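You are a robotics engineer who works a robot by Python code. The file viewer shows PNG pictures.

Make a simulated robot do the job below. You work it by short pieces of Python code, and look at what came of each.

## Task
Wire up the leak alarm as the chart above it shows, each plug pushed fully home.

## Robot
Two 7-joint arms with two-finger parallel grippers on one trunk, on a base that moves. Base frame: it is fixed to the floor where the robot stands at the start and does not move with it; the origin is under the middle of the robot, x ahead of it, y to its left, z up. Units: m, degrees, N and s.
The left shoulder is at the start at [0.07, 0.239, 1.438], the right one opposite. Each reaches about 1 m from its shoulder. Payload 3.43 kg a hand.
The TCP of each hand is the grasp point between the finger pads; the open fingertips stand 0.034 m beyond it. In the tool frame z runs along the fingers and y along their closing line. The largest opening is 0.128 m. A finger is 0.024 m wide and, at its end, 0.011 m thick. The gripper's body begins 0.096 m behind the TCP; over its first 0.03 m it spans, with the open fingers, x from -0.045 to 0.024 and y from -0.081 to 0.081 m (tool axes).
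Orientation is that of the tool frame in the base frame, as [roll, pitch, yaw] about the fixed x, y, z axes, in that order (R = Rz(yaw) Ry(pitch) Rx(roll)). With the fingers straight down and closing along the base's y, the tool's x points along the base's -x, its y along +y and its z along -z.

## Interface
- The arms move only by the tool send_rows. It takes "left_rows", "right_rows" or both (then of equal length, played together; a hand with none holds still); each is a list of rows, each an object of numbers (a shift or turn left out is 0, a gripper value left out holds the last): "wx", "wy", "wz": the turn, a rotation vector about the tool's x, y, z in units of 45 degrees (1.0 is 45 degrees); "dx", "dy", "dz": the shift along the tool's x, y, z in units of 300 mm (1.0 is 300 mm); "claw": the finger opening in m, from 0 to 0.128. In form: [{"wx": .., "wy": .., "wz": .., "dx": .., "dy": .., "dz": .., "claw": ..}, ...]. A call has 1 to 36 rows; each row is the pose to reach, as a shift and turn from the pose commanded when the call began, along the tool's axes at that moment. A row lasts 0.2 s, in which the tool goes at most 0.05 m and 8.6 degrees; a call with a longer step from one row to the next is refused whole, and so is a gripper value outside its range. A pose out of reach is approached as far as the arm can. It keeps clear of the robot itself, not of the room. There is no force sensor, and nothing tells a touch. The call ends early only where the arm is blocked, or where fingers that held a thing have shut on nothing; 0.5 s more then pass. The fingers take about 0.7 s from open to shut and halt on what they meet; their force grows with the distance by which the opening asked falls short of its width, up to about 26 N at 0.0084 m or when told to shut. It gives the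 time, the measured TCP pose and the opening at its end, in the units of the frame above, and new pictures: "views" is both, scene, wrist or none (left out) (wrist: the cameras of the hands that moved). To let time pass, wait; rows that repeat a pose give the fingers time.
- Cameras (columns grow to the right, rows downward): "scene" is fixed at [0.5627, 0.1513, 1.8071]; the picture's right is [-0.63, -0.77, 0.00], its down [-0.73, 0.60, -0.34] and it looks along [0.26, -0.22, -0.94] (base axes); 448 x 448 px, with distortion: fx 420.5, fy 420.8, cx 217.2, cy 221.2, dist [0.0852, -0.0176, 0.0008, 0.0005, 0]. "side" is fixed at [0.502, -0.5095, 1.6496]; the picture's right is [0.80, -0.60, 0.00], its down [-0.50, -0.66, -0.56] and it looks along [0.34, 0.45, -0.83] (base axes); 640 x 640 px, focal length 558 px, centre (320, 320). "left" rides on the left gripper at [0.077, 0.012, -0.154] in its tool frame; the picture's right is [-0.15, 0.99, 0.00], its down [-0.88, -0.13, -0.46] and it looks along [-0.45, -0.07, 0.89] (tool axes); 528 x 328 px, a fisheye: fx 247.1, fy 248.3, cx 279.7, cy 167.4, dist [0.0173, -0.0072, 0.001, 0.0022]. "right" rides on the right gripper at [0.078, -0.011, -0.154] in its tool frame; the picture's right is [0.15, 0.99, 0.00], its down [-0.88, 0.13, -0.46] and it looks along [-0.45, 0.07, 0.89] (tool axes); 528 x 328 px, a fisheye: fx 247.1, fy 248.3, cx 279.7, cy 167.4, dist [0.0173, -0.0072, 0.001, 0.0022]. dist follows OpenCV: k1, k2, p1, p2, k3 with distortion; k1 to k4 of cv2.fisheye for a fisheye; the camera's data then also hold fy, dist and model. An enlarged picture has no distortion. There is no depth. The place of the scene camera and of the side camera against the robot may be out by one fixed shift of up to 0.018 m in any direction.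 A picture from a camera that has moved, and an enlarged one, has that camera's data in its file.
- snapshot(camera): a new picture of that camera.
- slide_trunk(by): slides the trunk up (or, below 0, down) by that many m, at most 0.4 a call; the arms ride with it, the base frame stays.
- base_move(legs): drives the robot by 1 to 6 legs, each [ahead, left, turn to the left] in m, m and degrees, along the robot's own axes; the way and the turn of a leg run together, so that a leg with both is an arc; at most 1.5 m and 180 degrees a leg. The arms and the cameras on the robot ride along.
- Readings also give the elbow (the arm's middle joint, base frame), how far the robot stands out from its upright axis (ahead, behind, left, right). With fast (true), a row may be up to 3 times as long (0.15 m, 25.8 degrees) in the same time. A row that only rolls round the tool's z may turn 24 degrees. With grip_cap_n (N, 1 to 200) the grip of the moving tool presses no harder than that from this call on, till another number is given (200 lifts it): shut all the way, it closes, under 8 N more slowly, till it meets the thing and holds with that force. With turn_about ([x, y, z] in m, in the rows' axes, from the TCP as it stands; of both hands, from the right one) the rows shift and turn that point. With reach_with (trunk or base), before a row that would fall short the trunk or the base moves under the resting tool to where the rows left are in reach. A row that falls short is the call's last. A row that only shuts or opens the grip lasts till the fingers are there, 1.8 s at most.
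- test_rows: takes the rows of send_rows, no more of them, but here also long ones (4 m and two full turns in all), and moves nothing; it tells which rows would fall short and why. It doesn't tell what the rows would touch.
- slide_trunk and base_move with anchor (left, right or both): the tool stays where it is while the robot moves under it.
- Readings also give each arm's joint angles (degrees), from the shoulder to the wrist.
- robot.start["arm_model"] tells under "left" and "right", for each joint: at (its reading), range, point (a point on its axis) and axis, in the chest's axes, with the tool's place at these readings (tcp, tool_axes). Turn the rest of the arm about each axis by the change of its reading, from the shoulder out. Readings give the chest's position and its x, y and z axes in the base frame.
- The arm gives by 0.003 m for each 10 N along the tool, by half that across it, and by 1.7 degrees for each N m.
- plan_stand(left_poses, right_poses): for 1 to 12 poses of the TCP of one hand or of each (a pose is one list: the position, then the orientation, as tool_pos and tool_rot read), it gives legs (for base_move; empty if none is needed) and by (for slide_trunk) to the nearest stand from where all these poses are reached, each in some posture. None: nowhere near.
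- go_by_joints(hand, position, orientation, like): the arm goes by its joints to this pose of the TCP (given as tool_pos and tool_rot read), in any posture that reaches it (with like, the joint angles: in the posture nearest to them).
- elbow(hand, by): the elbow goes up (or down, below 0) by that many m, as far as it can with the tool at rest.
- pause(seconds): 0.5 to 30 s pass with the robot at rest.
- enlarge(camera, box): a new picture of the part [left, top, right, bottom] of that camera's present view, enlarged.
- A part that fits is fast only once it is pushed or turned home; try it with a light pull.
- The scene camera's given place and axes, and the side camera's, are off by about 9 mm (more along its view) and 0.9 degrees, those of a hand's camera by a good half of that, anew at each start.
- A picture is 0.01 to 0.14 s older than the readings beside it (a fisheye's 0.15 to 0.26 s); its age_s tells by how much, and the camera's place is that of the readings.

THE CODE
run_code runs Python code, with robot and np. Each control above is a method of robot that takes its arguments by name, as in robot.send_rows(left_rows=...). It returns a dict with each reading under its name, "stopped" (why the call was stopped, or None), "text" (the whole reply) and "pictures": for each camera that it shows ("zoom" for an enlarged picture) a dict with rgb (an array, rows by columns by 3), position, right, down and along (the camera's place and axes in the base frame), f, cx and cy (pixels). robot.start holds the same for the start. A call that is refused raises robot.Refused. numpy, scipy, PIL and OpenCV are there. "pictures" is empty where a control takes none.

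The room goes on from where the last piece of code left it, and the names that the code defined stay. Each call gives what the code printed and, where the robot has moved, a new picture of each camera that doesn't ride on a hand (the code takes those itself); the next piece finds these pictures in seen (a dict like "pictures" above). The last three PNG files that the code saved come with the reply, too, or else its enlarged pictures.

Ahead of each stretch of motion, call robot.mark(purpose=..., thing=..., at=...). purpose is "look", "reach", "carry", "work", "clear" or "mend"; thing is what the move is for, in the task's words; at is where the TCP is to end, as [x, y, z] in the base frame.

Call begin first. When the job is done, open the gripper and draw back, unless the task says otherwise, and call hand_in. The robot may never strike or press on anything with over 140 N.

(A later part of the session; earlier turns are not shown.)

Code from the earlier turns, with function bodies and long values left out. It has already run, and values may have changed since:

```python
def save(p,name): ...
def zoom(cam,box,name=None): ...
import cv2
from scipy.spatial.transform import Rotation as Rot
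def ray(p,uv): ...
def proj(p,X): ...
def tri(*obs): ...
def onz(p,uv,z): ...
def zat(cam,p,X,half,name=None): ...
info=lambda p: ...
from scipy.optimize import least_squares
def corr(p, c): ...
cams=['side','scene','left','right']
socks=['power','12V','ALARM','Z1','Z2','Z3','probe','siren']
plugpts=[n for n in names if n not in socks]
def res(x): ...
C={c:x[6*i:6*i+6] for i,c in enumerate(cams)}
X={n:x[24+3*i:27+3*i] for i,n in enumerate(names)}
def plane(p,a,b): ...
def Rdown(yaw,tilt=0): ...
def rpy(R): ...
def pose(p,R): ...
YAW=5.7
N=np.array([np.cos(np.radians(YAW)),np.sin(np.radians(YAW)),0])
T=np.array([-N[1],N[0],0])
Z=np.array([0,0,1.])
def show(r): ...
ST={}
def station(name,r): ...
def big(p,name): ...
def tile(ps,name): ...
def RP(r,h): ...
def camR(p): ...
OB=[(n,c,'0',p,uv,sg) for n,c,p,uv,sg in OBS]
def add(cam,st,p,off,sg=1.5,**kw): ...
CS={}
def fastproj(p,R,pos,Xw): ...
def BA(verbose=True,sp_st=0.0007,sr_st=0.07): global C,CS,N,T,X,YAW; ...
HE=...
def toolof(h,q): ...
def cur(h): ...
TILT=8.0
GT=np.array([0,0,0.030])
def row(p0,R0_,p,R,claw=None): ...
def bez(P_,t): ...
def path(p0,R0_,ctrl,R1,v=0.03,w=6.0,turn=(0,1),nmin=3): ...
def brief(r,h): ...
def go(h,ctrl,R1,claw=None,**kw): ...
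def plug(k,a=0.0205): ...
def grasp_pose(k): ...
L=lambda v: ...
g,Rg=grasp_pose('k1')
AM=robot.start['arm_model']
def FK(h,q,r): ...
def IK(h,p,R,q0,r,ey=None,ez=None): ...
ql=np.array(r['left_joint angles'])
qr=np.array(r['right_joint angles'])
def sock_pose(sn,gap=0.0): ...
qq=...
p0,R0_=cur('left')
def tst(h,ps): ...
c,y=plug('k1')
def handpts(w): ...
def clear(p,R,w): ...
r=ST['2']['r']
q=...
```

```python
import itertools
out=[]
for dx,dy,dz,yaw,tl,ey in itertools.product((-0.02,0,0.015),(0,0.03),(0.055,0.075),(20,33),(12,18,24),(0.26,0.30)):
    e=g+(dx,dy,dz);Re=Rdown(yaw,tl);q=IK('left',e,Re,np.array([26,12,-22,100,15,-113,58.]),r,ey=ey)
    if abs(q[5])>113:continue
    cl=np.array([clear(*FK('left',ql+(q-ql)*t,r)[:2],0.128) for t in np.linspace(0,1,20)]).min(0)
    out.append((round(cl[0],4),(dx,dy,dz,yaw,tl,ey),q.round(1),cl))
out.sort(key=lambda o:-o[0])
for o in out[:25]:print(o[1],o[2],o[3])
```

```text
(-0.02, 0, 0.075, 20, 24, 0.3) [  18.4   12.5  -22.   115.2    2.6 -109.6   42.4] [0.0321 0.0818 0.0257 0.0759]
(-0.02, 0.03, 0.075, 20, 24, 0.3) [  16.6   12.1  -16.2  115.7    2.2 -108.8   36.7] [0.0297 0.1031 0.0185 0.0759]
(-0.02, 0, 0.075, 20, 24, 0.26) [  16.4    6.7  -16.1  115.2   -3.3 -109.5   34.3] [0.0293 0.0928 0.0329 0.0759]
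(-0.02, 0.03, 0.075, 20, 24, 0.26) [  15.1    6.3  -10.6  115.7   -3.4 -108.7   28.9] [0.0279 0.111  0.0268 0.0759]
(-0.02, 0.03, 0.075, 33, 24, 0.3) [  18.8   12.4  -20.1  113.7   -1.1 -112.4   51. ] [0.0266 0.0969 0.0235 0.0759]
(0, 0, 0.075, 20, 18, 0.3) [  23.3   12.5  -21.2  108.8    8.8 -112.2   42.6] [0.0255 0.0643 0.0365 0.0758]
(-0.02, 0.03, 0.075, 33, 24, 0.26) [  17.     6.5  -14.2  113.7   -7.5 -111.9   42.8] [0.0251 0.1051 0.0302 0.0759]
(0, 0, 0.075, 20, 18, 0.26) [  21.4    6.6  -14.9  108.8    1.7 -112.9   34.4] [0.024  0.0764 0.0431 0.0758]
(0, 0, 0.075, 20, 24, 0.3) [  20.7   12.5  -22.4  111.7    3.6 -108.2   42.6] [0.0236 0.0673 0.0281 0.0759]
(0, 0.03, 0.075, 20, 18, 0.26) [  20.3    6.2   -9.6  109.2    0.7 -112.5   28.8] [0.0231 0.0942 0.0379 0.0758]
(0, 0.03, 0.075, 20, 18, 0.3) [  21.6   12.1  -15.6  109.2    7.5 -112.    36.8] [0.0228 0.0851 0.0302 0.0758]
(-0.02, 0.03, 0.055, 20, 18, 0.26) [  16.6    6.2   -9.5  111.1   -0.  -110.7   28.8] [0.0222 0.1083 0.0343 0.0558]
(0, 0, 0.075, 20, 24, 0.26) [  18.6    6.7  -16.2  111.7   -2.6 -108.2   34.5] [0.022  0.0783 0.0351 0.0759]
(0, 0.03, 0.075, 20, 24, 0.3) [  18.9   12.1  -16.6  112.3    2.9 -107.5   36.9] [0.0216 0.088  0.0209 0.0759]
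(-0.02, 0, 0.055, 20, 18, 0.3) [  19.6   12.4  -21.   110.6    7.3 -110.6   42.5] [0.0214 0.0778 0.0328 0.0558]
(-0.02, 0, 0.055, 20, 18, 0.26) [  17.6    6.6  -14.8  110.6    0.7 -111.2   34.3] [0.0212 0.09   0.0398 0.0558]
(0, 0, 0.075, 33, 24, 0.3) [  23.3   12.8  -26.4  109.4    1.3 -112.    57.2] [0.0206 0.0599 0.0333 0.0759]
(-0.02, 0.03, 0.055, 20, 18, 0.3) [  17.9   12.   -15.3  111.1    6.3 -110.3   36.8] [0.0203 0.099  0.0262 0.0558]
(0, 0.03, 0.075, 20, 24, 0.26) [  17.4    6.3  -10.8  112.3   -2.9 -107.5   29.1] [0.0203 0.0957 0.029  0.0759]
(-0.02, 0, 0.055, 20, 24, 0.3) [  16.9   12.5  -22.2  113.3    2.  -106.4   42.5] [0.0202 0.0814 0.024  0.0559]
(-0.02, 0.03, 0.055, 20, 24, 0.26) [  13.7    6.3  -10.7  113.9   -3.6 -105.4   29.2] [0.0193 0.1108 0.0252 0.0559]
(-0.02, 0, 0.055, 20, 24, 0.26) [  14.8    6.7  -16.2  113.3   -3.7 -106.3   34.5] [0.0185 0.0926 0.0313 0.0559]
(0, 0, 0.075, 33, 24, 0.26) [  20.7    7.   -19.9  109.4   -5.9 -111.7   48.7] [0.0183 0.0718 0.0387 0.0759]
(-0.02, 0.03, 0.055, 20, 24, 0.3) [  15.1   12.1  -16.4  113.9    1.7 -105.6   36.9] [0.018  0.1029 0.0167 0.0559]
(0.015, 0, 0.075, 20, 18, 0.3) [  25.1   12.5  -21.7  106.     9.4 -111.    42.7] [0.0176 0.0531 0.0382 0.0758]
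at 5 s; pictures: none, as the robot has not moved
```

```python
TILT=10.0;GT=np.array([0,0,0.0304])
g,Rg=grasp_pose('k1')
for e,yaw,tl in [((0.83,0.31,0.83),0,5),((0.83,0.31,0.83),15,5),((0.84,0.31,0.83),25,3),((0.84,0.305,0.83),25,0),((0.845,0.31,0.82),25,5),((0.845,0.32,0.82),25,5),((0.83,0.32,0.82),25,5)]:
    e=np.array(e);R=Rdown(yaw,tl)
    qs=[IK('left',e,R,np.array([30,0,10,90,-15,-113,0.]),r,ey=ey) for ey in(0.14,0.18,0.22,0.26)]
    print(e,yaw,tl,tst('left',path(p0,R0_,[e],R))[:150],[round(q[5]) for q in qs],clear(e,R,0.03))
```

```text
[0.83 0.31 0.83] 0 5 every row is in reach [-109, -113, -114, -115] [0.0572 0.1397 0.059  0.0511]
[0.83 0.31 0.83] 15 5 every row is in reach [-109, -112, -114, -115] [0.0555 0.1271 0.0572 0.0511]
[0.84 0.31 0.83] 25 3 every row is in reach [-109, -112, -114, -115] [0.0426 0.115  0.0577 0.0514]
[0.84  0.305 0.83 ] 25 0 every row is in reach [-110, -114, -116, -117] [0.0447 0.1098 0.0606 0.052 ]
[0.845 0.31  0.82 ] 25 5 every row is in reach [-106, -109, -111, -112] [0.0365 0.1127 0.0592 0.0411]
[0.845 0.32  0.82 ] 25 5 every row is in reach [-105, -109, -111, -112] [0.0355 0.1204 0.0492 0.0411]
[0.83 0.32 0.82] 25 5 every row is in reach [-107, -110, -112, -113] [0.0504 0.1301 0.0492 0.0411]
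at 5 s; pictures: scene, side
```

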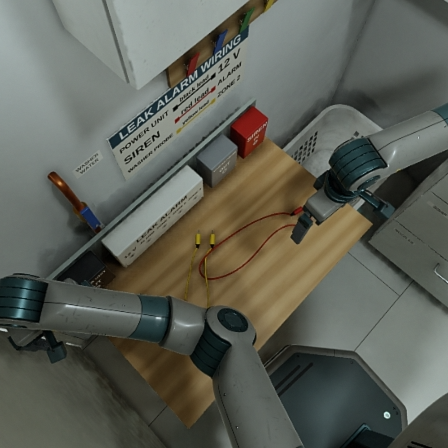

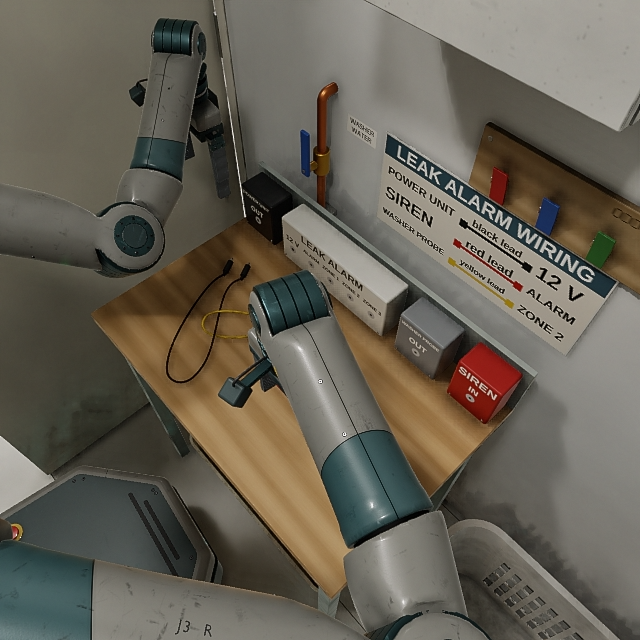

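```python
robot.mark(purpose='reach',thing='plug of the black lead',at=L(g))
r=go('left',[np.array([0.838,0.313,0.82])],Rdown(22,6),claw=0.03,v=0.028)
if r['stopped'] is None:
    r=robot.elbow(hand='left',by=-0.12);brief(r,'left')
s=station('3',r)
s['a']=zat('left',s['left'],(plug('k1')[0]+plug('k2')[0])/2,44)
s['b']=zat('left',s['left'],X['power'],32)
s['c']=zat('left',s['left'],(X['12V']+X['ALARM'])/2,32)
p,R=cur('left');s['d']=zat('left',s['left'],p+R@GT,32)
s['e']=zat('left',s['left'],X['Z2'],32)
s['f']=zat('side',corr(s['side'],C['side']),p+R@GT,30)
big(s['left'],'z1.png');tile([s[k] for k in 'abc'],'z2.png');tile([s[k] for k in 'def'],'z3.png')
print(tst('left',path(p,R,[g+Z*0.05,g+Z*0.028],Rg)))
```

```text
stopped None t 6.6 [0.8382, 0.3129, 0.8204] [179.9, 5.9, -158.1] w 0.0303 elbow [0.5424, 0.1212, 0.9654] q [36.0, -15.4, 36.1, 90.0, -32.0, -104.4, -14.7] out [0.672, 0.299, 0.401, 0.616] chest [0.2091, -0.0201, 1.287]
!! ["left joints allow a turn about the tool's z of: [230.0, 0.0]"]
  aim [0.838 0.313 0.82 ] err mm [ 0.4703  0.0849 -1.868 ] deg [-0.0182  0.1297 -0.0061]
stopped None t 7.8 [0.839, 0.3143, 0.8186] [179.7, 6.0, -158.1] w 0.0303 elbow [0.511, 0.2195, 0.9277] q [29.1, -0.8, 14.8, 90.1, -9.7, -111.8, 5.0] out [0.671, 0.299, 0.402, 0.615] chest [0.2095, -0.0192, 1.2874]
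!! ['left hand out of reach, approached as far as the arm can: row 1']
every row is in reach
at 8 s; pictures: scene, side, z1.png, z2.png, z3.png
```

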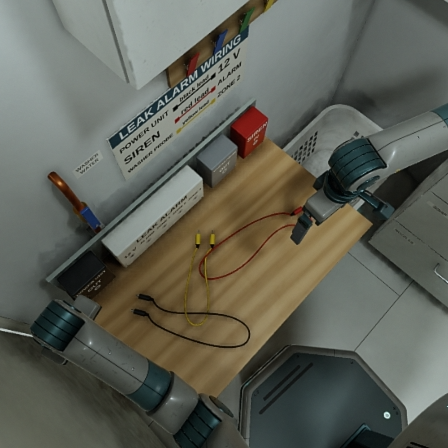

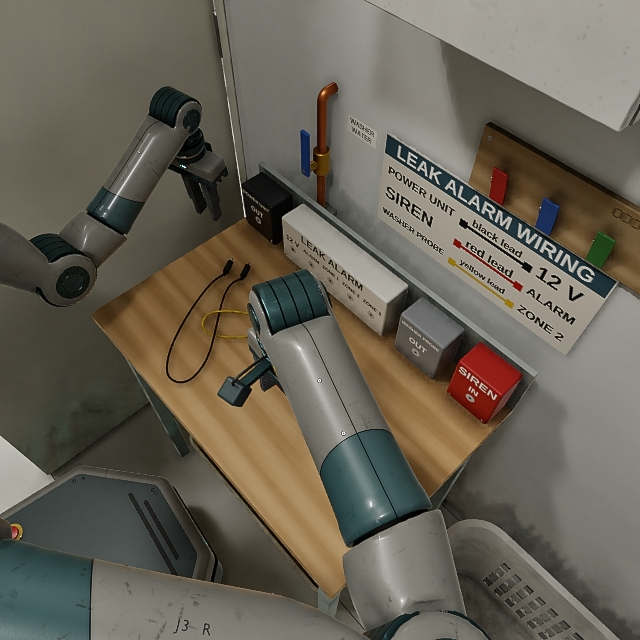

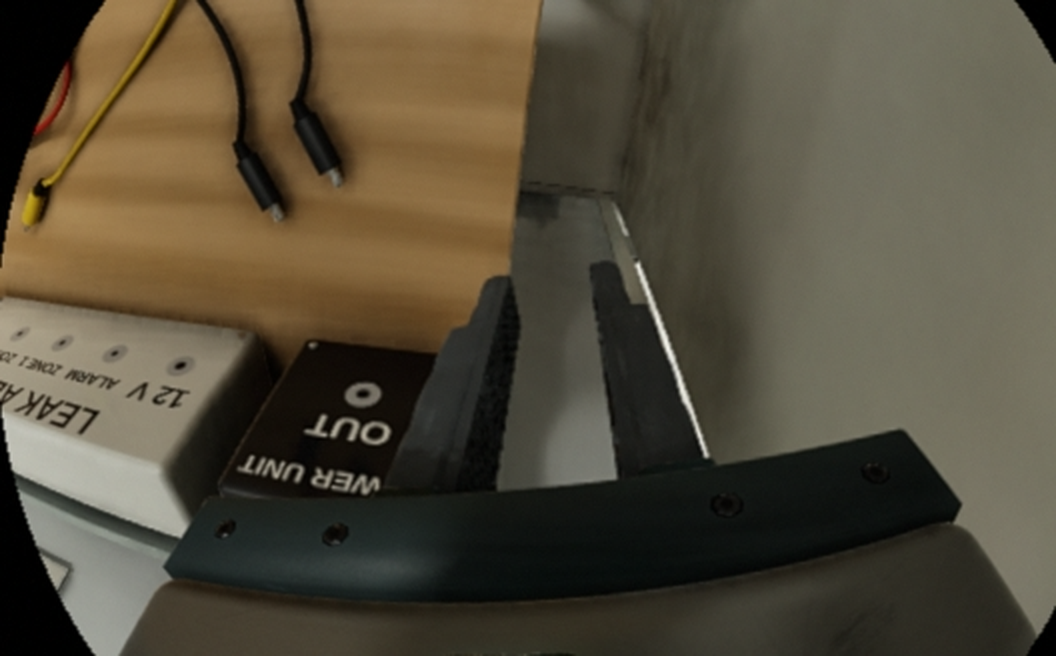

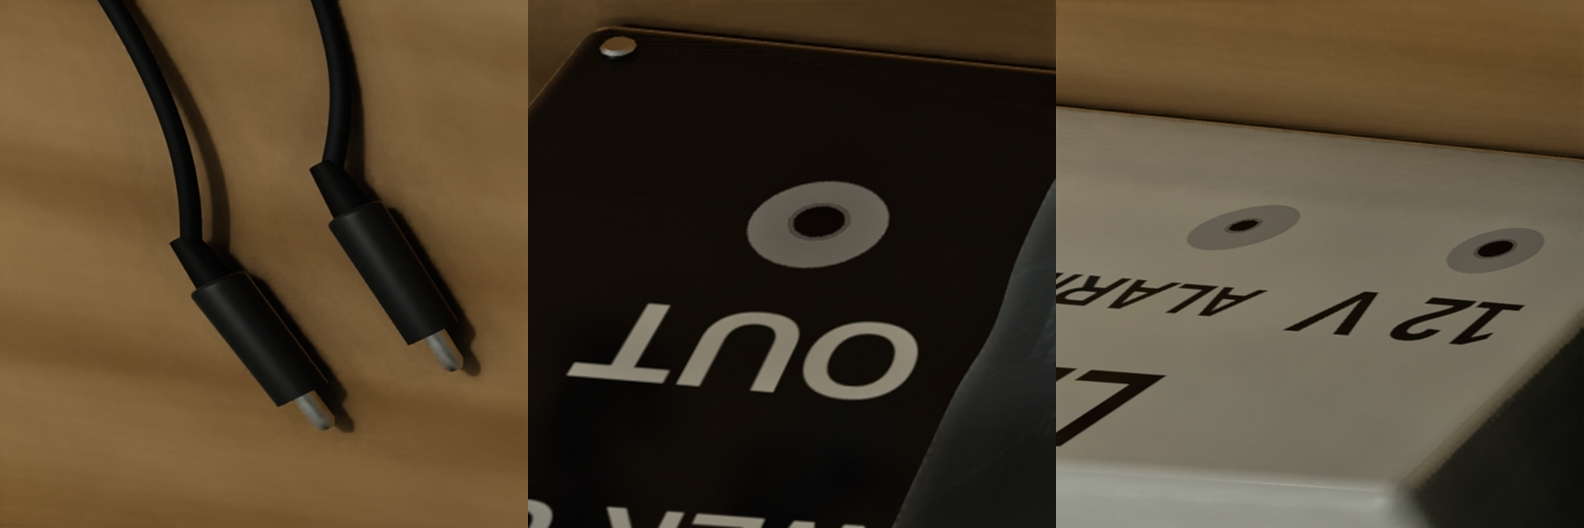

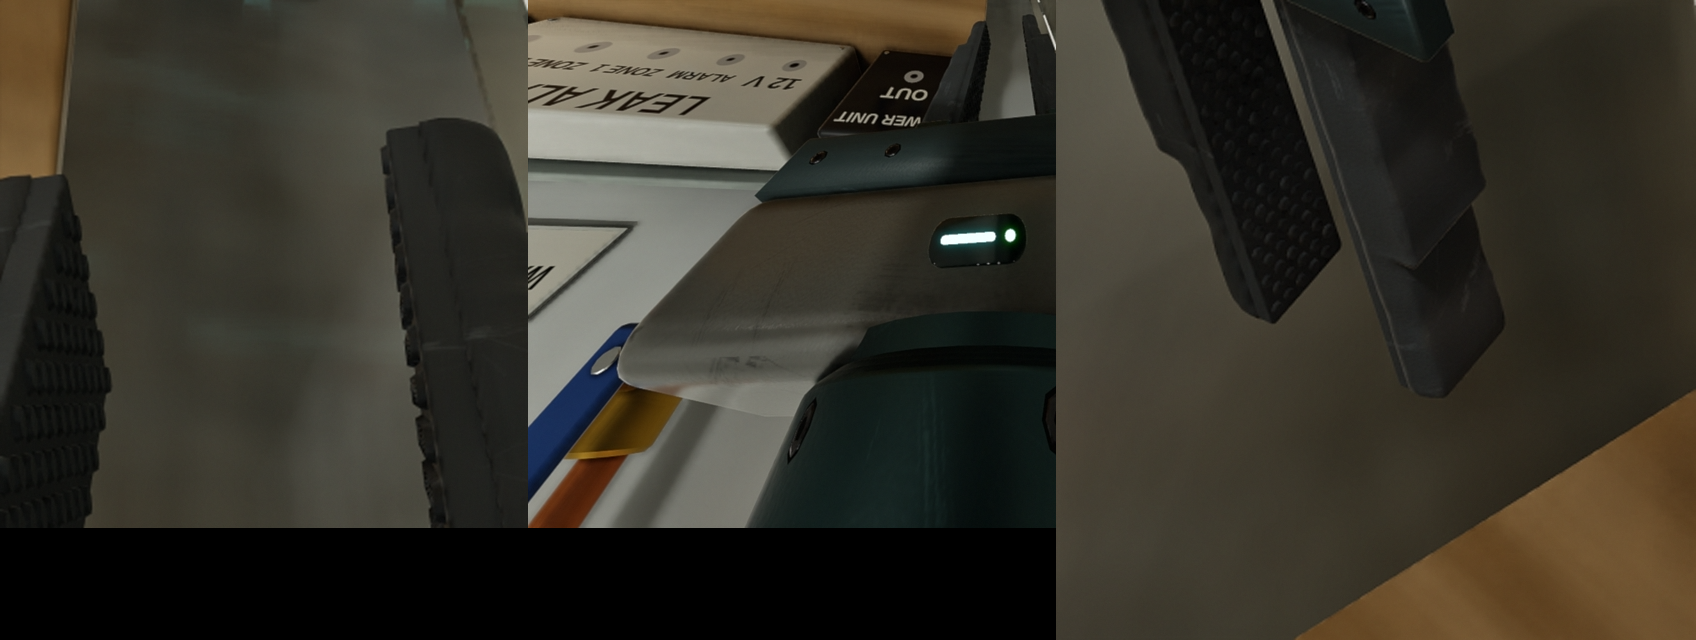

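```python
s=ST['3']
add('left','3',s['a'],0,2,k1tip=(458,370),k1tail=(320,165),k2tip=(329,429),k2tail=(181,242))
add('left','3',s['b'],1,power=(818,224))
add('left','3',s['c'],2,V12=(1495,250),ALARM=(1243.5,227))
# finger pad corners: (hand, station, camera, picture, sx, sy, uv)
a=ST['2']
FO=[('left','2','left',a['fl1'],1,-1,(306,199)),('left','2','left',a['fl1'],-1,-1,(370,394)),('left','2','left',a['fl2'],1,1,(168,199)),('left','2','left',a['fl2'],-1,1,(168,408)),
('right','2','right',a['fr1'],1,-1,(320,190)),('right','2','right',a['fr1'],-1,-1,(320,406)),('right','2','right',a['fr2'],1,1,(213,206)),('right','2','right',a['fr2'],-1,1,(148,403)),
('left','3','left',s['d'],1,-1,(64,176)),('left','3','left',s['d'],1,1,(387,130)),
('left','3','side',s['f'],1,1,(218,324)),('left','3','side',s['f'],-1,1,(285,245))]
FG=np.array([0.012,0.001,0.034])
def rod(v): return cv2.Rodrigues(np.asarray(v,float))[0]
def BA(verbose=True,sp_st=0.0006,sr_st=0.06):
    global X,C,CS,YAW,N,T,FG
    nm=list(X);sts=sorted({(c,st) for n,c,st,p,uv,sg in OB if c in('left','right')})
    Rs=[camR(o[3]) for o in OB];Rf=[(camR(o[3]),camR(ST[o[1]][o[0]])) for o in FO]
    def un(x):
        C_={c:x[6*i:6*i+6] for i,c in enumerate(cams)};k=24
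        S_={s:x[k+6*i:k+6*i+6] for i,s in enumerate(sts)};k+=6*len(sts)
        return C_,S_,{n:x[k+3*i:k+3*i+3] for i,n in enumerate(nm)},x[-3:]
    def res(x):
        C_,S_,X_,fg=un(x);r=[]
        for (n,c,st,p,uv,sg),R in zip(OB,Rs):
            cc=C_[c]+S_.get((c,st),0)
            r+=list((fastproj(p,R@rod(cc[3:]),p['position']+R@cc[:3],X_[n])-uv)/sg)
        for (h,st,c,p,sx,sy,uv),(R,Rh) in zip(FO,Rf):
            ss=S_.get((h,st),np.zeros(6));Rt=Rh@rod(ss[3:])@HE[h][1].T;pt=ST[st][h]['position']+Rh@ss[:3]-Rt@HE[h][0]
            W=pt+Rt@np.array([sx*fg[0],sy*(ST[st]['r'][h+'_gripper_width']/2+fg[1]),fg[2]])
            cc=C_[c]+S_.get((c,st),0)
            r+=list((fastproj(p,R@rod(cc[3:]),p['position']+R@cc[:3],W)-uv)/3)
        for c in cams:
            sp,sr=(0.009,0.55) if c in('side','scene') else (0.003,0.33)
            r+=list(C_[c][:3]/sp)+list(C_[c][3:]/np.radians(sr))
        for s_ in sts: r+=list(S_[s_][:3]/sp_st)+list(S_[s_][3:]/np.radians(sr_st))
        z=np.array([X_[n][2] for n in socks]);r+=list((z-z.mean())/0.0002)
        z=np.array([X_[n][2] for n in plugpts]);r+=list((z-z.mean())/0.0007)
        r+=list((fg-[0.012,0.001,0.034])/[0.0005,0.001,0.0005])
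        return np.array(r)
    x0=np.concatenate([C[c] for c in cams]+[CS.get(s_,np.zeros(6)) for s_ in sts]+[X[n] for n in nm]+[FG])
    sol=least_squares(res,x0,x_scale=0.01)
    C,CS,X,FG=un(sol.x);sC,_,sX,_=un(np.sqrt(np.diag(np.linalg.pinv(sol.jac.T@sol.jac))))
    d=X['power']-X['siren'];YAW=np.degrees(np.arctan2(d[1],d[0]))-90
    N=np.array([np.cos(np.radians(YAW)),np.sin(np.radians(YAW)),0]);T=np.array([-N[1],N[0],0])
    print('chi2',sol.cost*2,len(sol.fun)-len(x0),'yaw',YAW,'finger',FG)
    for i,o in enumerate(OB+FO):
        if np.abs(sol.fun[2*i:2*i+2]).max()>2: print('  large',o[0],o[1],o[2],sol.fun[2*i:2*i+2])
    for c in cams: print(c,C[c][:3],np.degrees(C[c][3:]),sC[c][:3])
    if verbose:
        for s_ in sts: print(s_,CS[s_][:3],np.degrees(CS[s_][3:]))
        for n in nm: print(n,X[n],sX[n])
BA()
print(plug('k1'),plug('k2'))
```

```text
chi2 74.96608279282712 162 yaw 5.7179011813719285 finger [0.0118 0.0011 0.0339]
side [ 0.0038 -0.0013 -0.0111] [-0.3685  0.4156  0.095 ] [0.0038 0.0047 0.002 ]
scene [-0.0005 -0.0048 -0.0119] [0.5169 0.4252 0.5495] [0.0059 0.006  0.0019]
left [ 0.0023 -0.0002  0.0026] [ 0.1152 -0.0707 -0.2561] [0.0004 0.0005 0.0009]
right [ 0.0006 -0.0016  0.0074] [-0.1307 -0.1543 -0.1043] [0.0004 0.0005 0.0009]
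('left', '0') [-0.0007  0.0001 -0.0002] [-0.0072 -0.0685  0.0001]
('left', '1') [ 0.0005 -0.0004  0.    ] [0.0372 0.0448 0.0042]
('left', '2') [ 0.     -0.0003  0.0002] [0.0142 0.0064 0.001 ]
('left', '3') [ 0.0001  0.0008 -0.0001] [-0.0429  0.0062  0.0028]
('right', '0') [ 0.0001  0.0004 -0.0001] [-0.0512  0.0165  0.0082]
('right', '1') [-0.0004 -0.0002  0.0003] [ 0.0225 -0.0334 -0.005 ]
('right', '2') [ 0.0001 -0.0004  0.    ] [ 0.0268  0.0043 -0.0104]
power [0.9136 0.2374 0.7847] [0.0007 0.0004 0.0011]
12V [0.9247 0.1251 0.7847] [0.0008 0.0006 0.0011]
ALARM [0.9303 0.0693 0.7847] [0.0008 0.0006 0.0011]
Z1 [0.9359 0.0138 0.7847] [0.0008 0.0007 0.0011]
Z2 [ 0.9414 -0.0419  0.7847] [0.0009 0.0007 0.0011]
Z3 [ 0.9468 -0.098   0.7848] [0.0009 0.0008 0.0011]
probe [ 0.9585 -0.2104  0.7847] [0.0011 0.0008 0.0011]
siren [ 0.971  -0.3351  0.7847] [0.0012 0.0009 0.0011]
k1tip [0.8254 0.2096 0.746 ] [0.0007 0.0005 0.0011]
k1tail [0.787  0.1821 0.7461] [0.0006 0.0005 0.0011]
k2tip [0.8479 0.1782 0.7459] [0.0007 0.0005 0.0011]
k2tail [0.8099 0.1506 0.7465] [0.0007 0.0005 0.0011]
y1tip [ 0.8821 -0.0546  0.7459] [0.0009 0.0006 0.0012]
y1tail [ 0.8439 -0.02    0.746 ] [0.0009 0.0007 0.0012]
y2tip [ 0.8573 -0.0835  0.7458] [0.0009 0.0006 0.0012]
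y2tail [ 0.8192 -0.0498  0.746 ] [0.001  0.0008 0.0012]
r1tip [ 0.7475 -0.3275  0.7462] [0.0009 0.0007 0.0012]
r1tail [ 0.7531 -0.2757  0.7457] [0.0009 0.0006 0.0012]
r2tip [ 0.7071 -0.323   0.7462] [0.0008 0.0007 0.0012]
r2tail [ 0.7128 -0.2711  0.7458] [0.0008 0.0006 0.0012]
(array([0.8037, 0.1941, 0.746 ]), np.float64(35.65311998614561)) (array([0.8265, 0.1626, 0.746 ]), np.float64(35.99889567077844))
at 8 s; pictures: none, as the robot has not moved
```

```python
g,Rg=grasp_pose('k1')
robot.mark(purpose='reach',thing='plug of the black lead',at=L(g))
r=go('left',[g+Z*0.045,g+Z*0.024],Rg,v=0.03)
s=station('4',r)
s['a']=zat('left',s['left'],plug('k1')[0],36)
s['b']=zat('left',s['left'],X['power'],32)
s['c']=zat('left',s['left'],X['12V'],32)
s['d']=zat('left',s['left'],plug('k2')[0],36)
s['e']=zat('left',s['left'],X['ALARM'],32)
p,R=cur('left');s['f']=zat('side',corr(s['side'],C['side']),p+R@GT,30)
big(s['left'],'z1.png');tile([s[k] for k in 'abc'],'z2.png');tile([s[k] for k in 'def'],'z3.png')
print(proj(corr(s['a'],C['left']),[X['k1tip'],X['k1tail']]),proj(corr(s['b'],C['left']),X['power']),proj(corr(s['c'],C['left']),X['12V']))
```

```text
stopped None t 9.7 [0.8, 0.1914, 0.8017] [-179.6, 10.0, -144.4] w 0.0303 elbow [0.451, 0.1489, 0.9043] q [20.2, -9.2, 2.7, 99.2, -16.0, -109.7, 29.0] out [0.638, 0.299, 0.307, 0.616] chest [0.2083, -0.0216, 1.2864]
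!! ["left joints allow a turn about the tool's z of: [270.0, 0.0]"]
  aim [0.7994 0.191  0.8   ] err mm [-1.5788  1.233   1.0439] deg [-0.2711 -0.2133 -0.078 ]
[[282.262  446.5367]
 [224.3083 121.4834]] [247.2251 257.329 ] [269.9228 250.7525]
at 10 s; pictures: scene, side, z1.png, z2.png, z3.png
```

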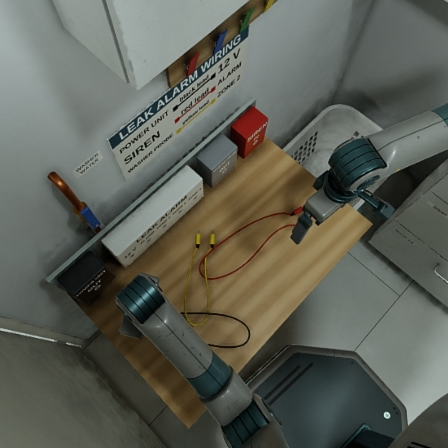

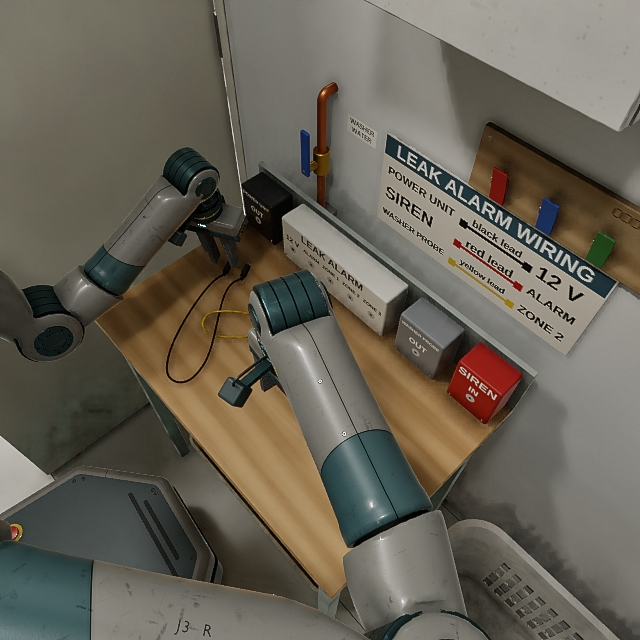

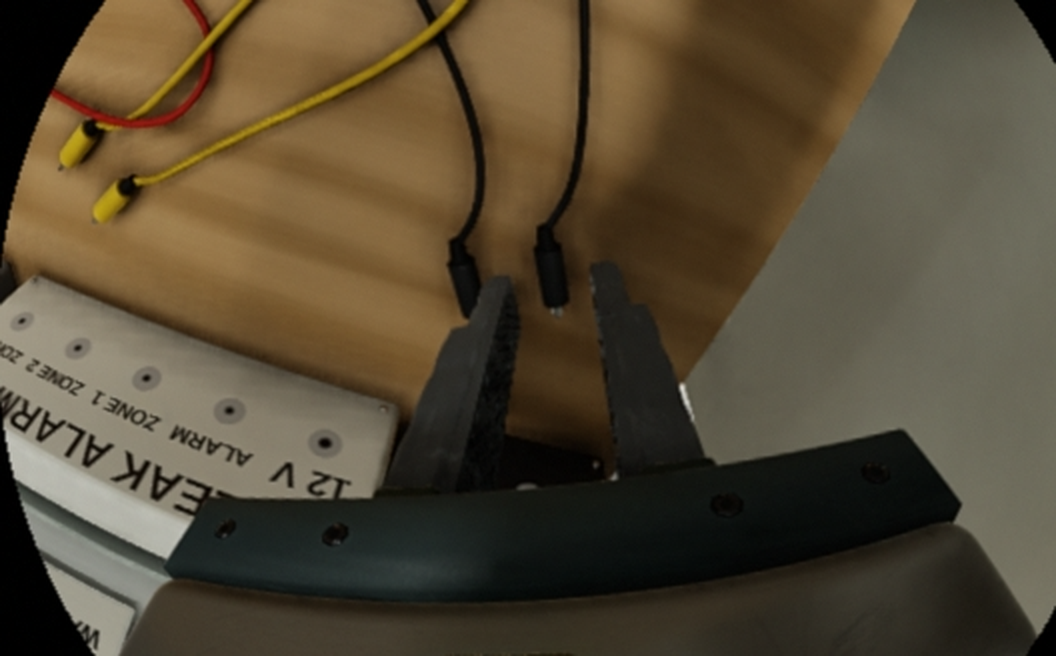

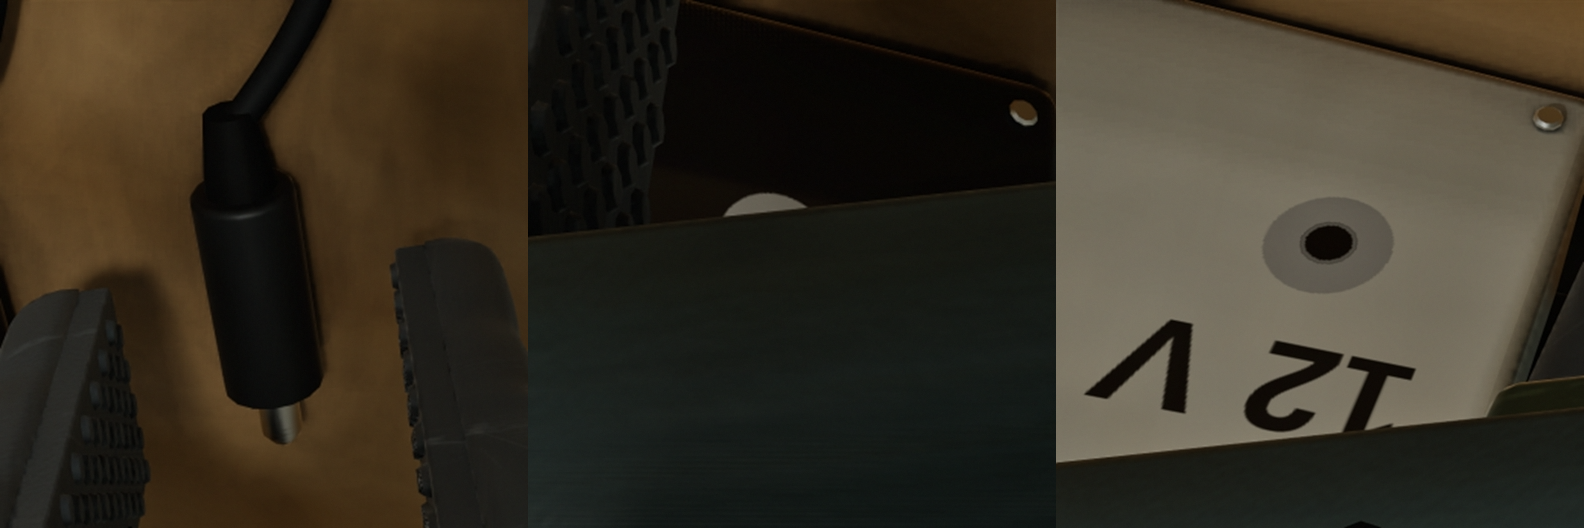

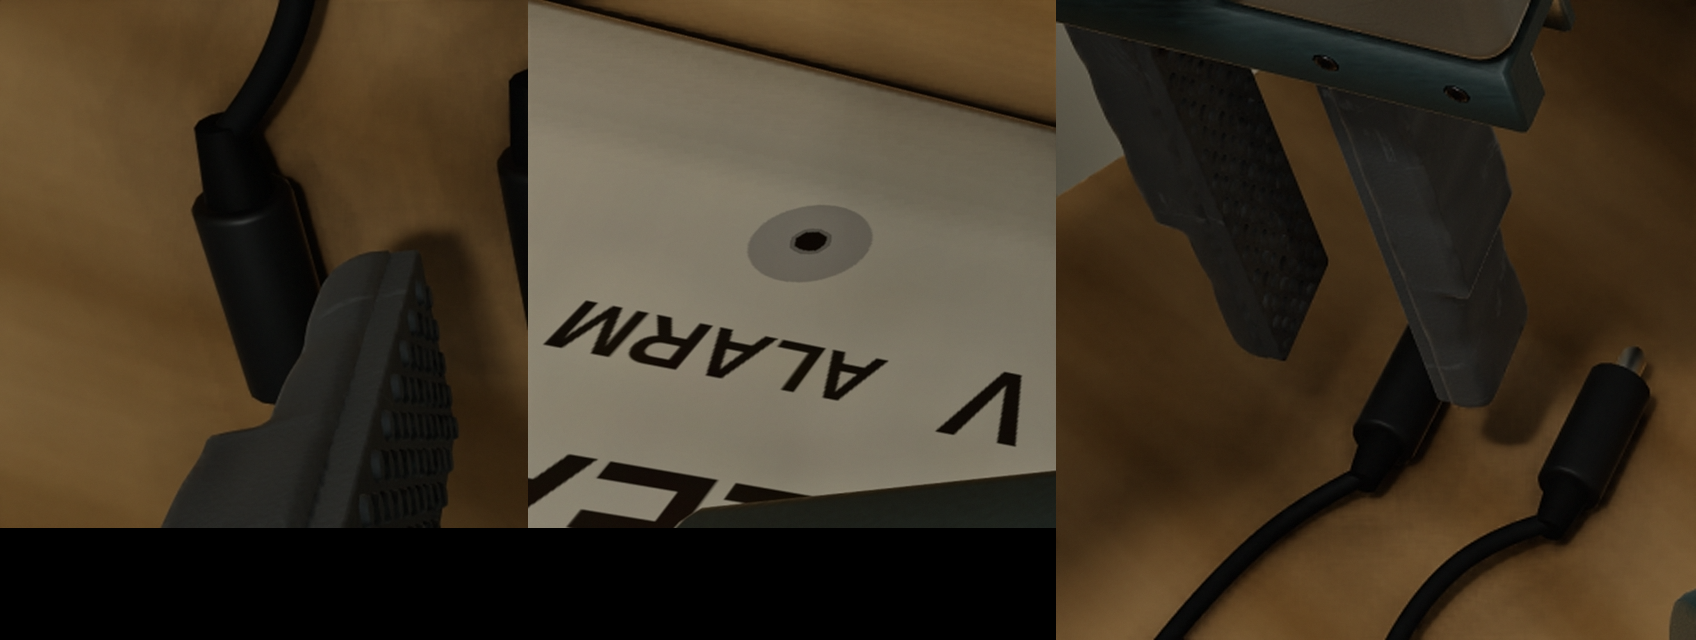

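```python
s=ST['4']
add('left','4',s['a'],0,3,k1tip=(284,442),k1tail=(231,112))
add('left','4',s['c'],2,V12=(1328,245))
add('left','4',s['d'],0,3,k2tail=(222,124))
add('left','4',s['e'],1,ALARM=(810,243.5))
FO+=[('left','4','side',s['f'],1,1,(229,361)),('left','4','side',s['f'],-1,1,(272,261))]
BA(sp_st=0.0008,sr_st=0.08)
def est(h,st):
    return toolof(h,corr(ST[st][h],CS[(h,st)]))
p,R=est('left','4');print(p,rpy(R),cur('left')[0],s['r']['left_tool_pos'])
g,Rg=grasp_pose('k1');print(g)
seq=[(g,Rg),(g+Z*0.03,Rg),sock_pose('power',0.02),sock_pose('power'),sock_pose('power',0.05),grasp_pose('k2'),sock_pose('12V',0.03),sock_pose('12V')]
print(tst('left',seq))
```

```text
chi2 75.56147168479168 176 yaw 5.689902699165472 finger [0.0118 0.0011 0.0339]
  large k1tail side 0 [-2.0814  0.6698]
side [ 0.0042 -0.0009 -0.0109] [-0.3593  0.3842  0.128 ] [0.0037 0.0045 0.002 ]
scene [-0.0002 -0.0049 -0.0119] [0.499  0.4212 0.5606] [0.0059 0.006  0.0019]
left [ 0.0022 -0.0001  0.0025] [ 0.1303 -0.047  -0.2438] [0.0004 0.0006 0.0009]
right [ 0.0005 -0.0014  0.0073] [-0.0701 -0.1302 -0.0797] [0.0005 0.0006 0.0009]
('left', '0') [-0.0007 -0.     -0.0003] [ 0.0029 -0.0747 -0.0027]
('left', '1') [ 0.0005 -0.0005 -0.    ] [ 0.0498  0.0445 -0.0004]
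('left', '2') [ 0.0001 -0.0005  0.0002] [ 0.018  -0.0014  0.0084]
('left', '3') [ 0.0002  0.0006 -0.0001] [-0.0455  0.0108  0.0225]
('left', '4') [-0.0003  0.0005  0.0001] [-0.0154 -0.004  -0.0121]
('right', '0') [ 0.0001  0.0005 -0.0001] [-0.0592  0.016   0.0135]
('right', '1') [-0.0005 -0.0001  0.0005] [ 0.0245 -0.0374 -0.0043]
('right', '2') [ 0.0002 -0.0005  0.    ] [ 0.0326  0.0029 -0.0137]
power [0.9135 0.2374 0.7845] [0.0007 0.0005 0.0011]
12V [0.9245 0.125  0.7845] [0.0008 0.0005 0.0011]
ALARM [0.9301 0.0694 0.7846] [0.0008 0.0006 0.0011]
Z1 [0.9356 0.0138 0.7845] [0.0009 0.0007 0.0011]
Z2 [ 0.9411 -0.0419  0.7845] [0.0009 0.0007 0.0011]
Z3 [ 0.9465 -0.098   0.7846] [0.0009 0.0008 0.0011]
probe [ 0.9581 -0.2104  0.7846] [0.0011 0.0008 0.0011]
siren [ 0.9705 -0.3351  0.7846] [0.0013 0.0009 0.0011]
k1tip [0.8252 0.2097 0.7459] [0.0007 0.0005 0.0011]
k1tail [0.7867 0.1822 0.7459] [0.0007 0.0005 0.001 ]
k2tip [0.8477 0.1783 0.7458] [0.0007 0.0005 0.0011]
k2tail [0.8096 0.1506 0.7462] [0.0007 0.0005 0.0011]
y1tip [ 0.8818 -0.0546  0.7457] [0.0009 0.0006 0.0011]
y1tail [ 0.8437 -0.02    0.7458] [0.0009 0.0007 0.0012]
y2tip [ 0.857  -0.0834  0.7456] [0.0009 0.0006 0.0011]
y2tail [ 0.819  -0.0497  0.7459] [0.001  0.0008 0.0012]
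r1tip [ 0.7472 -0.3274  0.7461] [0.0009 0.0008 0.0012]
r1tail [ 0.7528 -0.2756  0.7455] [0.0009 0.0007 0.0012]
r2tip [ 0.7068 -0.323   0.746 ] [0.0009 0.0008 0.0012]
r2tail [ 0.7125 -0.271   0.7457] [0.0008 0.0007 0.0012]
[0.7985 0.1922 0.8012] [-179.6372   10.0292 -144.3549] [0.7978 0.1923 0.801 ] [0.8, 0.1914, 0.8017]
[0.7991 0.1911 0.7758]
every row is in reach
at 10 s; pictures: scene, side
```

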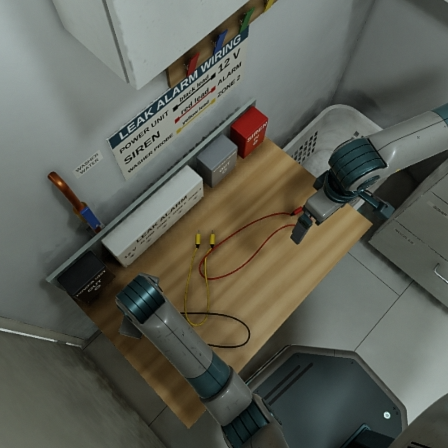

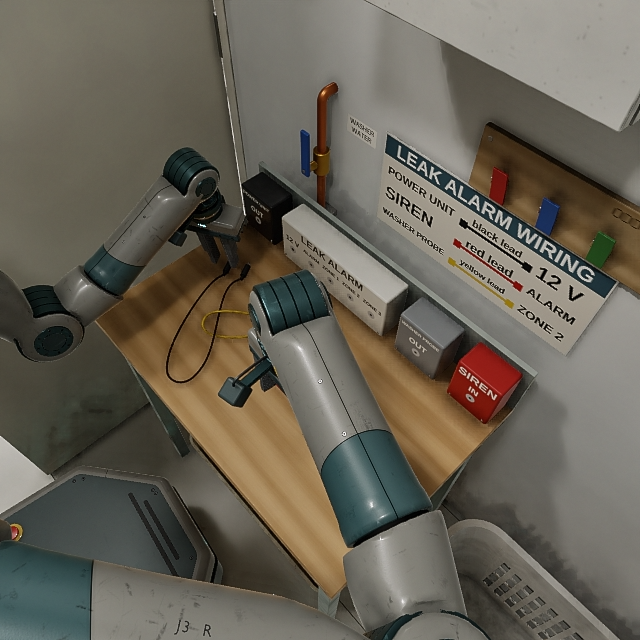

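```python
AIM={}
def go(h,ctrl,R1,claw=None,start=None,extra=(),**kw):
    p0,R0_=start if start is not None else AIM[h]
    rows=[row(p0,R0_,p,R,claw) for p,R in path(p0,R0_,ctrl,R1,**kw)]
    for c in extra: rows.append(row(p0,R0_,np.array(ctrl[-1]),R1,c))
    t=robot.test_rows(**{h+'_rows':rows})['text']
    if 'every row is in reach' not in t: raise Exception(t)
    r=robot.send_rows(**{h+'_rows':rows});brief(r,h)
    AIM[h]=(np.array(ctrl[-1]),R1)
    p,R=cur(h);print('  aim',np.array(ctrl[-1]),'err mm',((p-ctrl[-1])*1000).round(1),'deg',np.degrees(Rot.from_matrix(R@R1.T).as_rotvec()).round(2))
    return r
r=go('left',[g+Z*0.0002],Rg,start=est('left','4'),v=0.01,extra=[0.0])
s=station('5',r)
p,R=cur('left')
s['a']=zat('left',s['left'],plug('k1')[0],36)
s['b']=zat('left',s['left'],X['ALARM'],32)
s['c']=zat('left',s['left'],X['12V'],32)
s['f']=zat('side',corr(s['side'],C['side']),p+R@GT,30)
big(s['left'],'z1.png');tile([s[k] for k in 'abc'],'z2.png');tile([s[k] for k in 'f'],'z3.png')
```

```text
stopped None t 11.3 [0.7996, 0.1899, 0.7774] [-179.7, 9.8, -144.5] w 0.0115 elbow [0.4431, 0.1561, 0.899] q [19.2, -9.2, 3.0, 96.5, -15.7, -106.2, 29.6] out [0.638, 0.299, 0.307, 0.616] chest [0.2083, -0.0216, 1.2864]
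!! ["left joints allow a turn about the tool's z of: [270.0, 0.0]"]
  aim [0.7991 0.1911 0.776 ] err mm [-0.2 -2.7  0.4] deg [-0.36 -0.01 -0.07]
at 11 s; pictures: scene, side, z1.png, z2.png, z3.png
```

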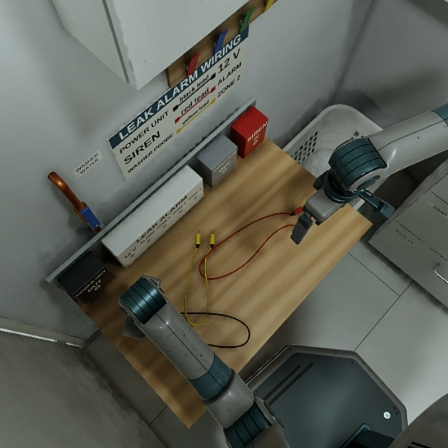

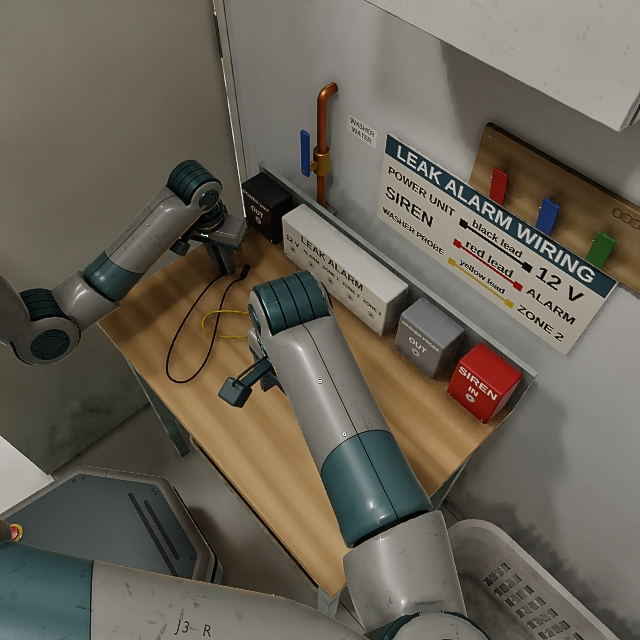

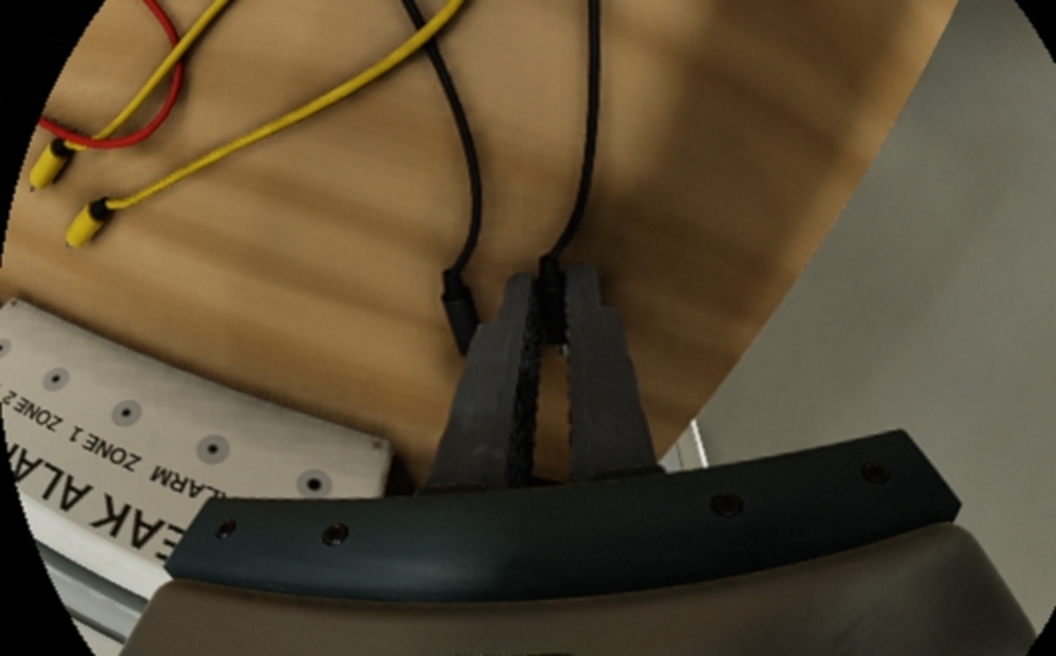

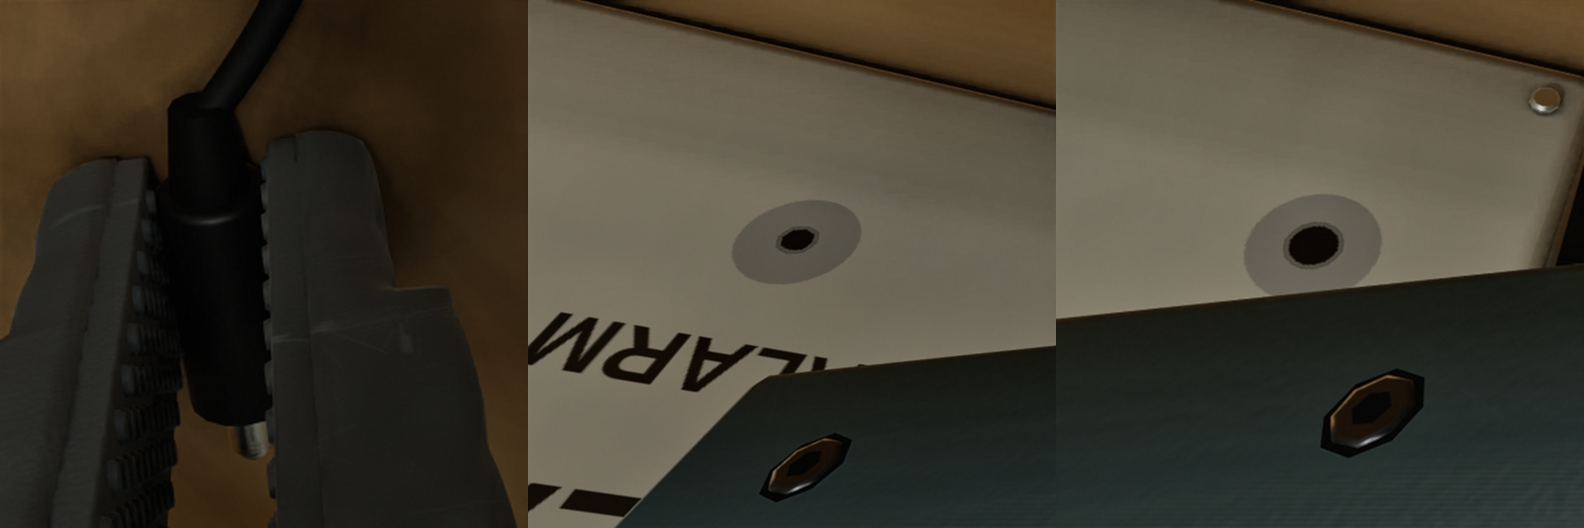

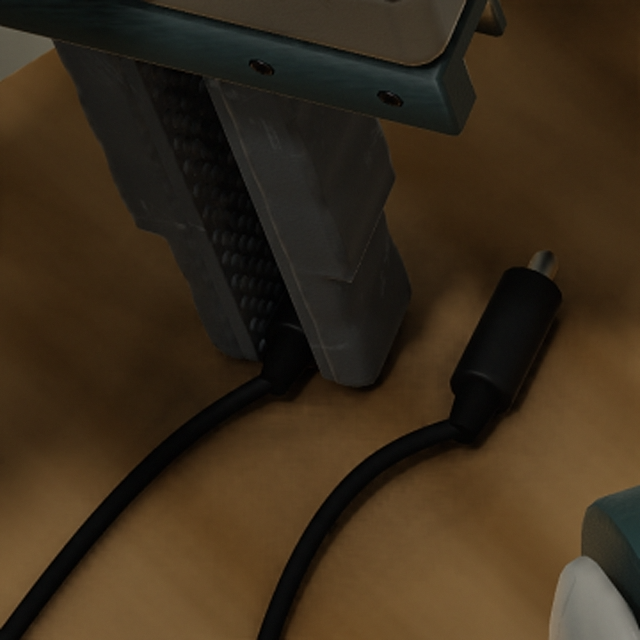

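```python
s=ST['5']
add('left','5',s['b'],1,ALARM=(796.5,242))
add('left','5',s['c'],2,V12=(1312.5,247))
BA(False,sp_st=0.001,sr_st=0.08)
def cpic(p,h,st): return corr(p,C[h]+CS.get((h,st),0))
zp=np.mean([X[n][2] for n in plugpts])
p,R=est('left','5');print(p,AIM['left'][0])
q=cpic(s['a'],'left','5')
tipT=R.T@(onz(q,(256,461),zp)-p);tailT=R.T@(onz(q,(198,104),zp)-p)
print(tipT,tailT,np.linalg.norm(tipT-tailT))
Ri=Rdown(YAW,TILT)
e=X['power']-N*0.005-Ri@tipT
print(e)
robot.mark(purpose='carry',thing='plug of the black lead, to POWER UNIT OUT',at=L(e))
r=go('left',[p+Z*0.04,e-N*0.045+Z*0.005,e],Ri,start=(p,R),v=0.022,turn=(0.1,0.9))
s=station('6',r)
def look_ins(h,s,sn,fixed):
    p,R=cur(h)
    s['a']=zat(h,corr(s[h],C[h]),X[sn]-N*0.005,27)
    s['b']=zat(h,corr(s[h],C[h]),p+R@GT,36)
    i=socks.index(sn);o=socks[i+1] if i<len(socks)-1 else socks[i-1]
    s['c']=zat(h,corr(s[h],C[h]),X[o],32)
    for c in fixed: s['z'+c]=zat(c,corr(s[c],C[c]),X[sn]-N*0.015,26 if c=='side' else 20)
    big(s[h],'z1.png');tile([s[k] for k in 'abc'],'z2.png');tile([s['z'+c] for c in fixed],'z3.png')
look_ins('left',s,'power',['side','scene'])
```

```text
chi2 75.90079286184648 180 yaw 5.683510511099726 finger [0.0118 0.0011 0.0339]
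  large k1tail side 0 [-2.0649  0.6878]
side [ 0.0043 -0.0007 -0.0108] [-0.3503  0.3901  0.1293] [0.0037 0.0045 0.0021]
scene [ 0.     -0.005  -0.0117] [0.5025 0.415  0.5697] [0.0059 0.006  0.002 ]
left [ 0.0023 -0.0002  0.0026] [ 0.0966 -0.066  -0.2534] [0.0004 0.0006 0.0009]
right [ 0.0005 -0.0014  0.0074] [-0.0856 -0.1421 -0.0779] [0.0005 0.0006 0.0009]
[0.7987 0.1898 0.7762] [0.7991 0.1911 0.776 ]
[-0.0289 -0.0002  0.0357] [0.0191 0.0004 0.0274] 0.04871982383617532
[0.874  0.2334 0.8148]
stopped None t 13.8 [0.8779, 0.2337, 0.814] [179.9, 10.2, -174.0] w 0.0115 elbow [0.5137, 0.2235, 0.93] q [29.6, 0.7, 1.1, 86.5, -0.8, -105.7, 4.6] out [0.7, 0.299, 0.321, 0.616] chest [0.2087, -0.0212, 1.2864]
!! ["left joints allow a turn about the tool's z of: [220.0, -80.0]"]
  aim [0.874  0.2334 0.8148] err mm [ 1.2 -0.9  1. ] deg [ 0.03 -0.04  0.16]
at 14 s; pictures: scene, side, z1.png, z2.png, z3.png
```

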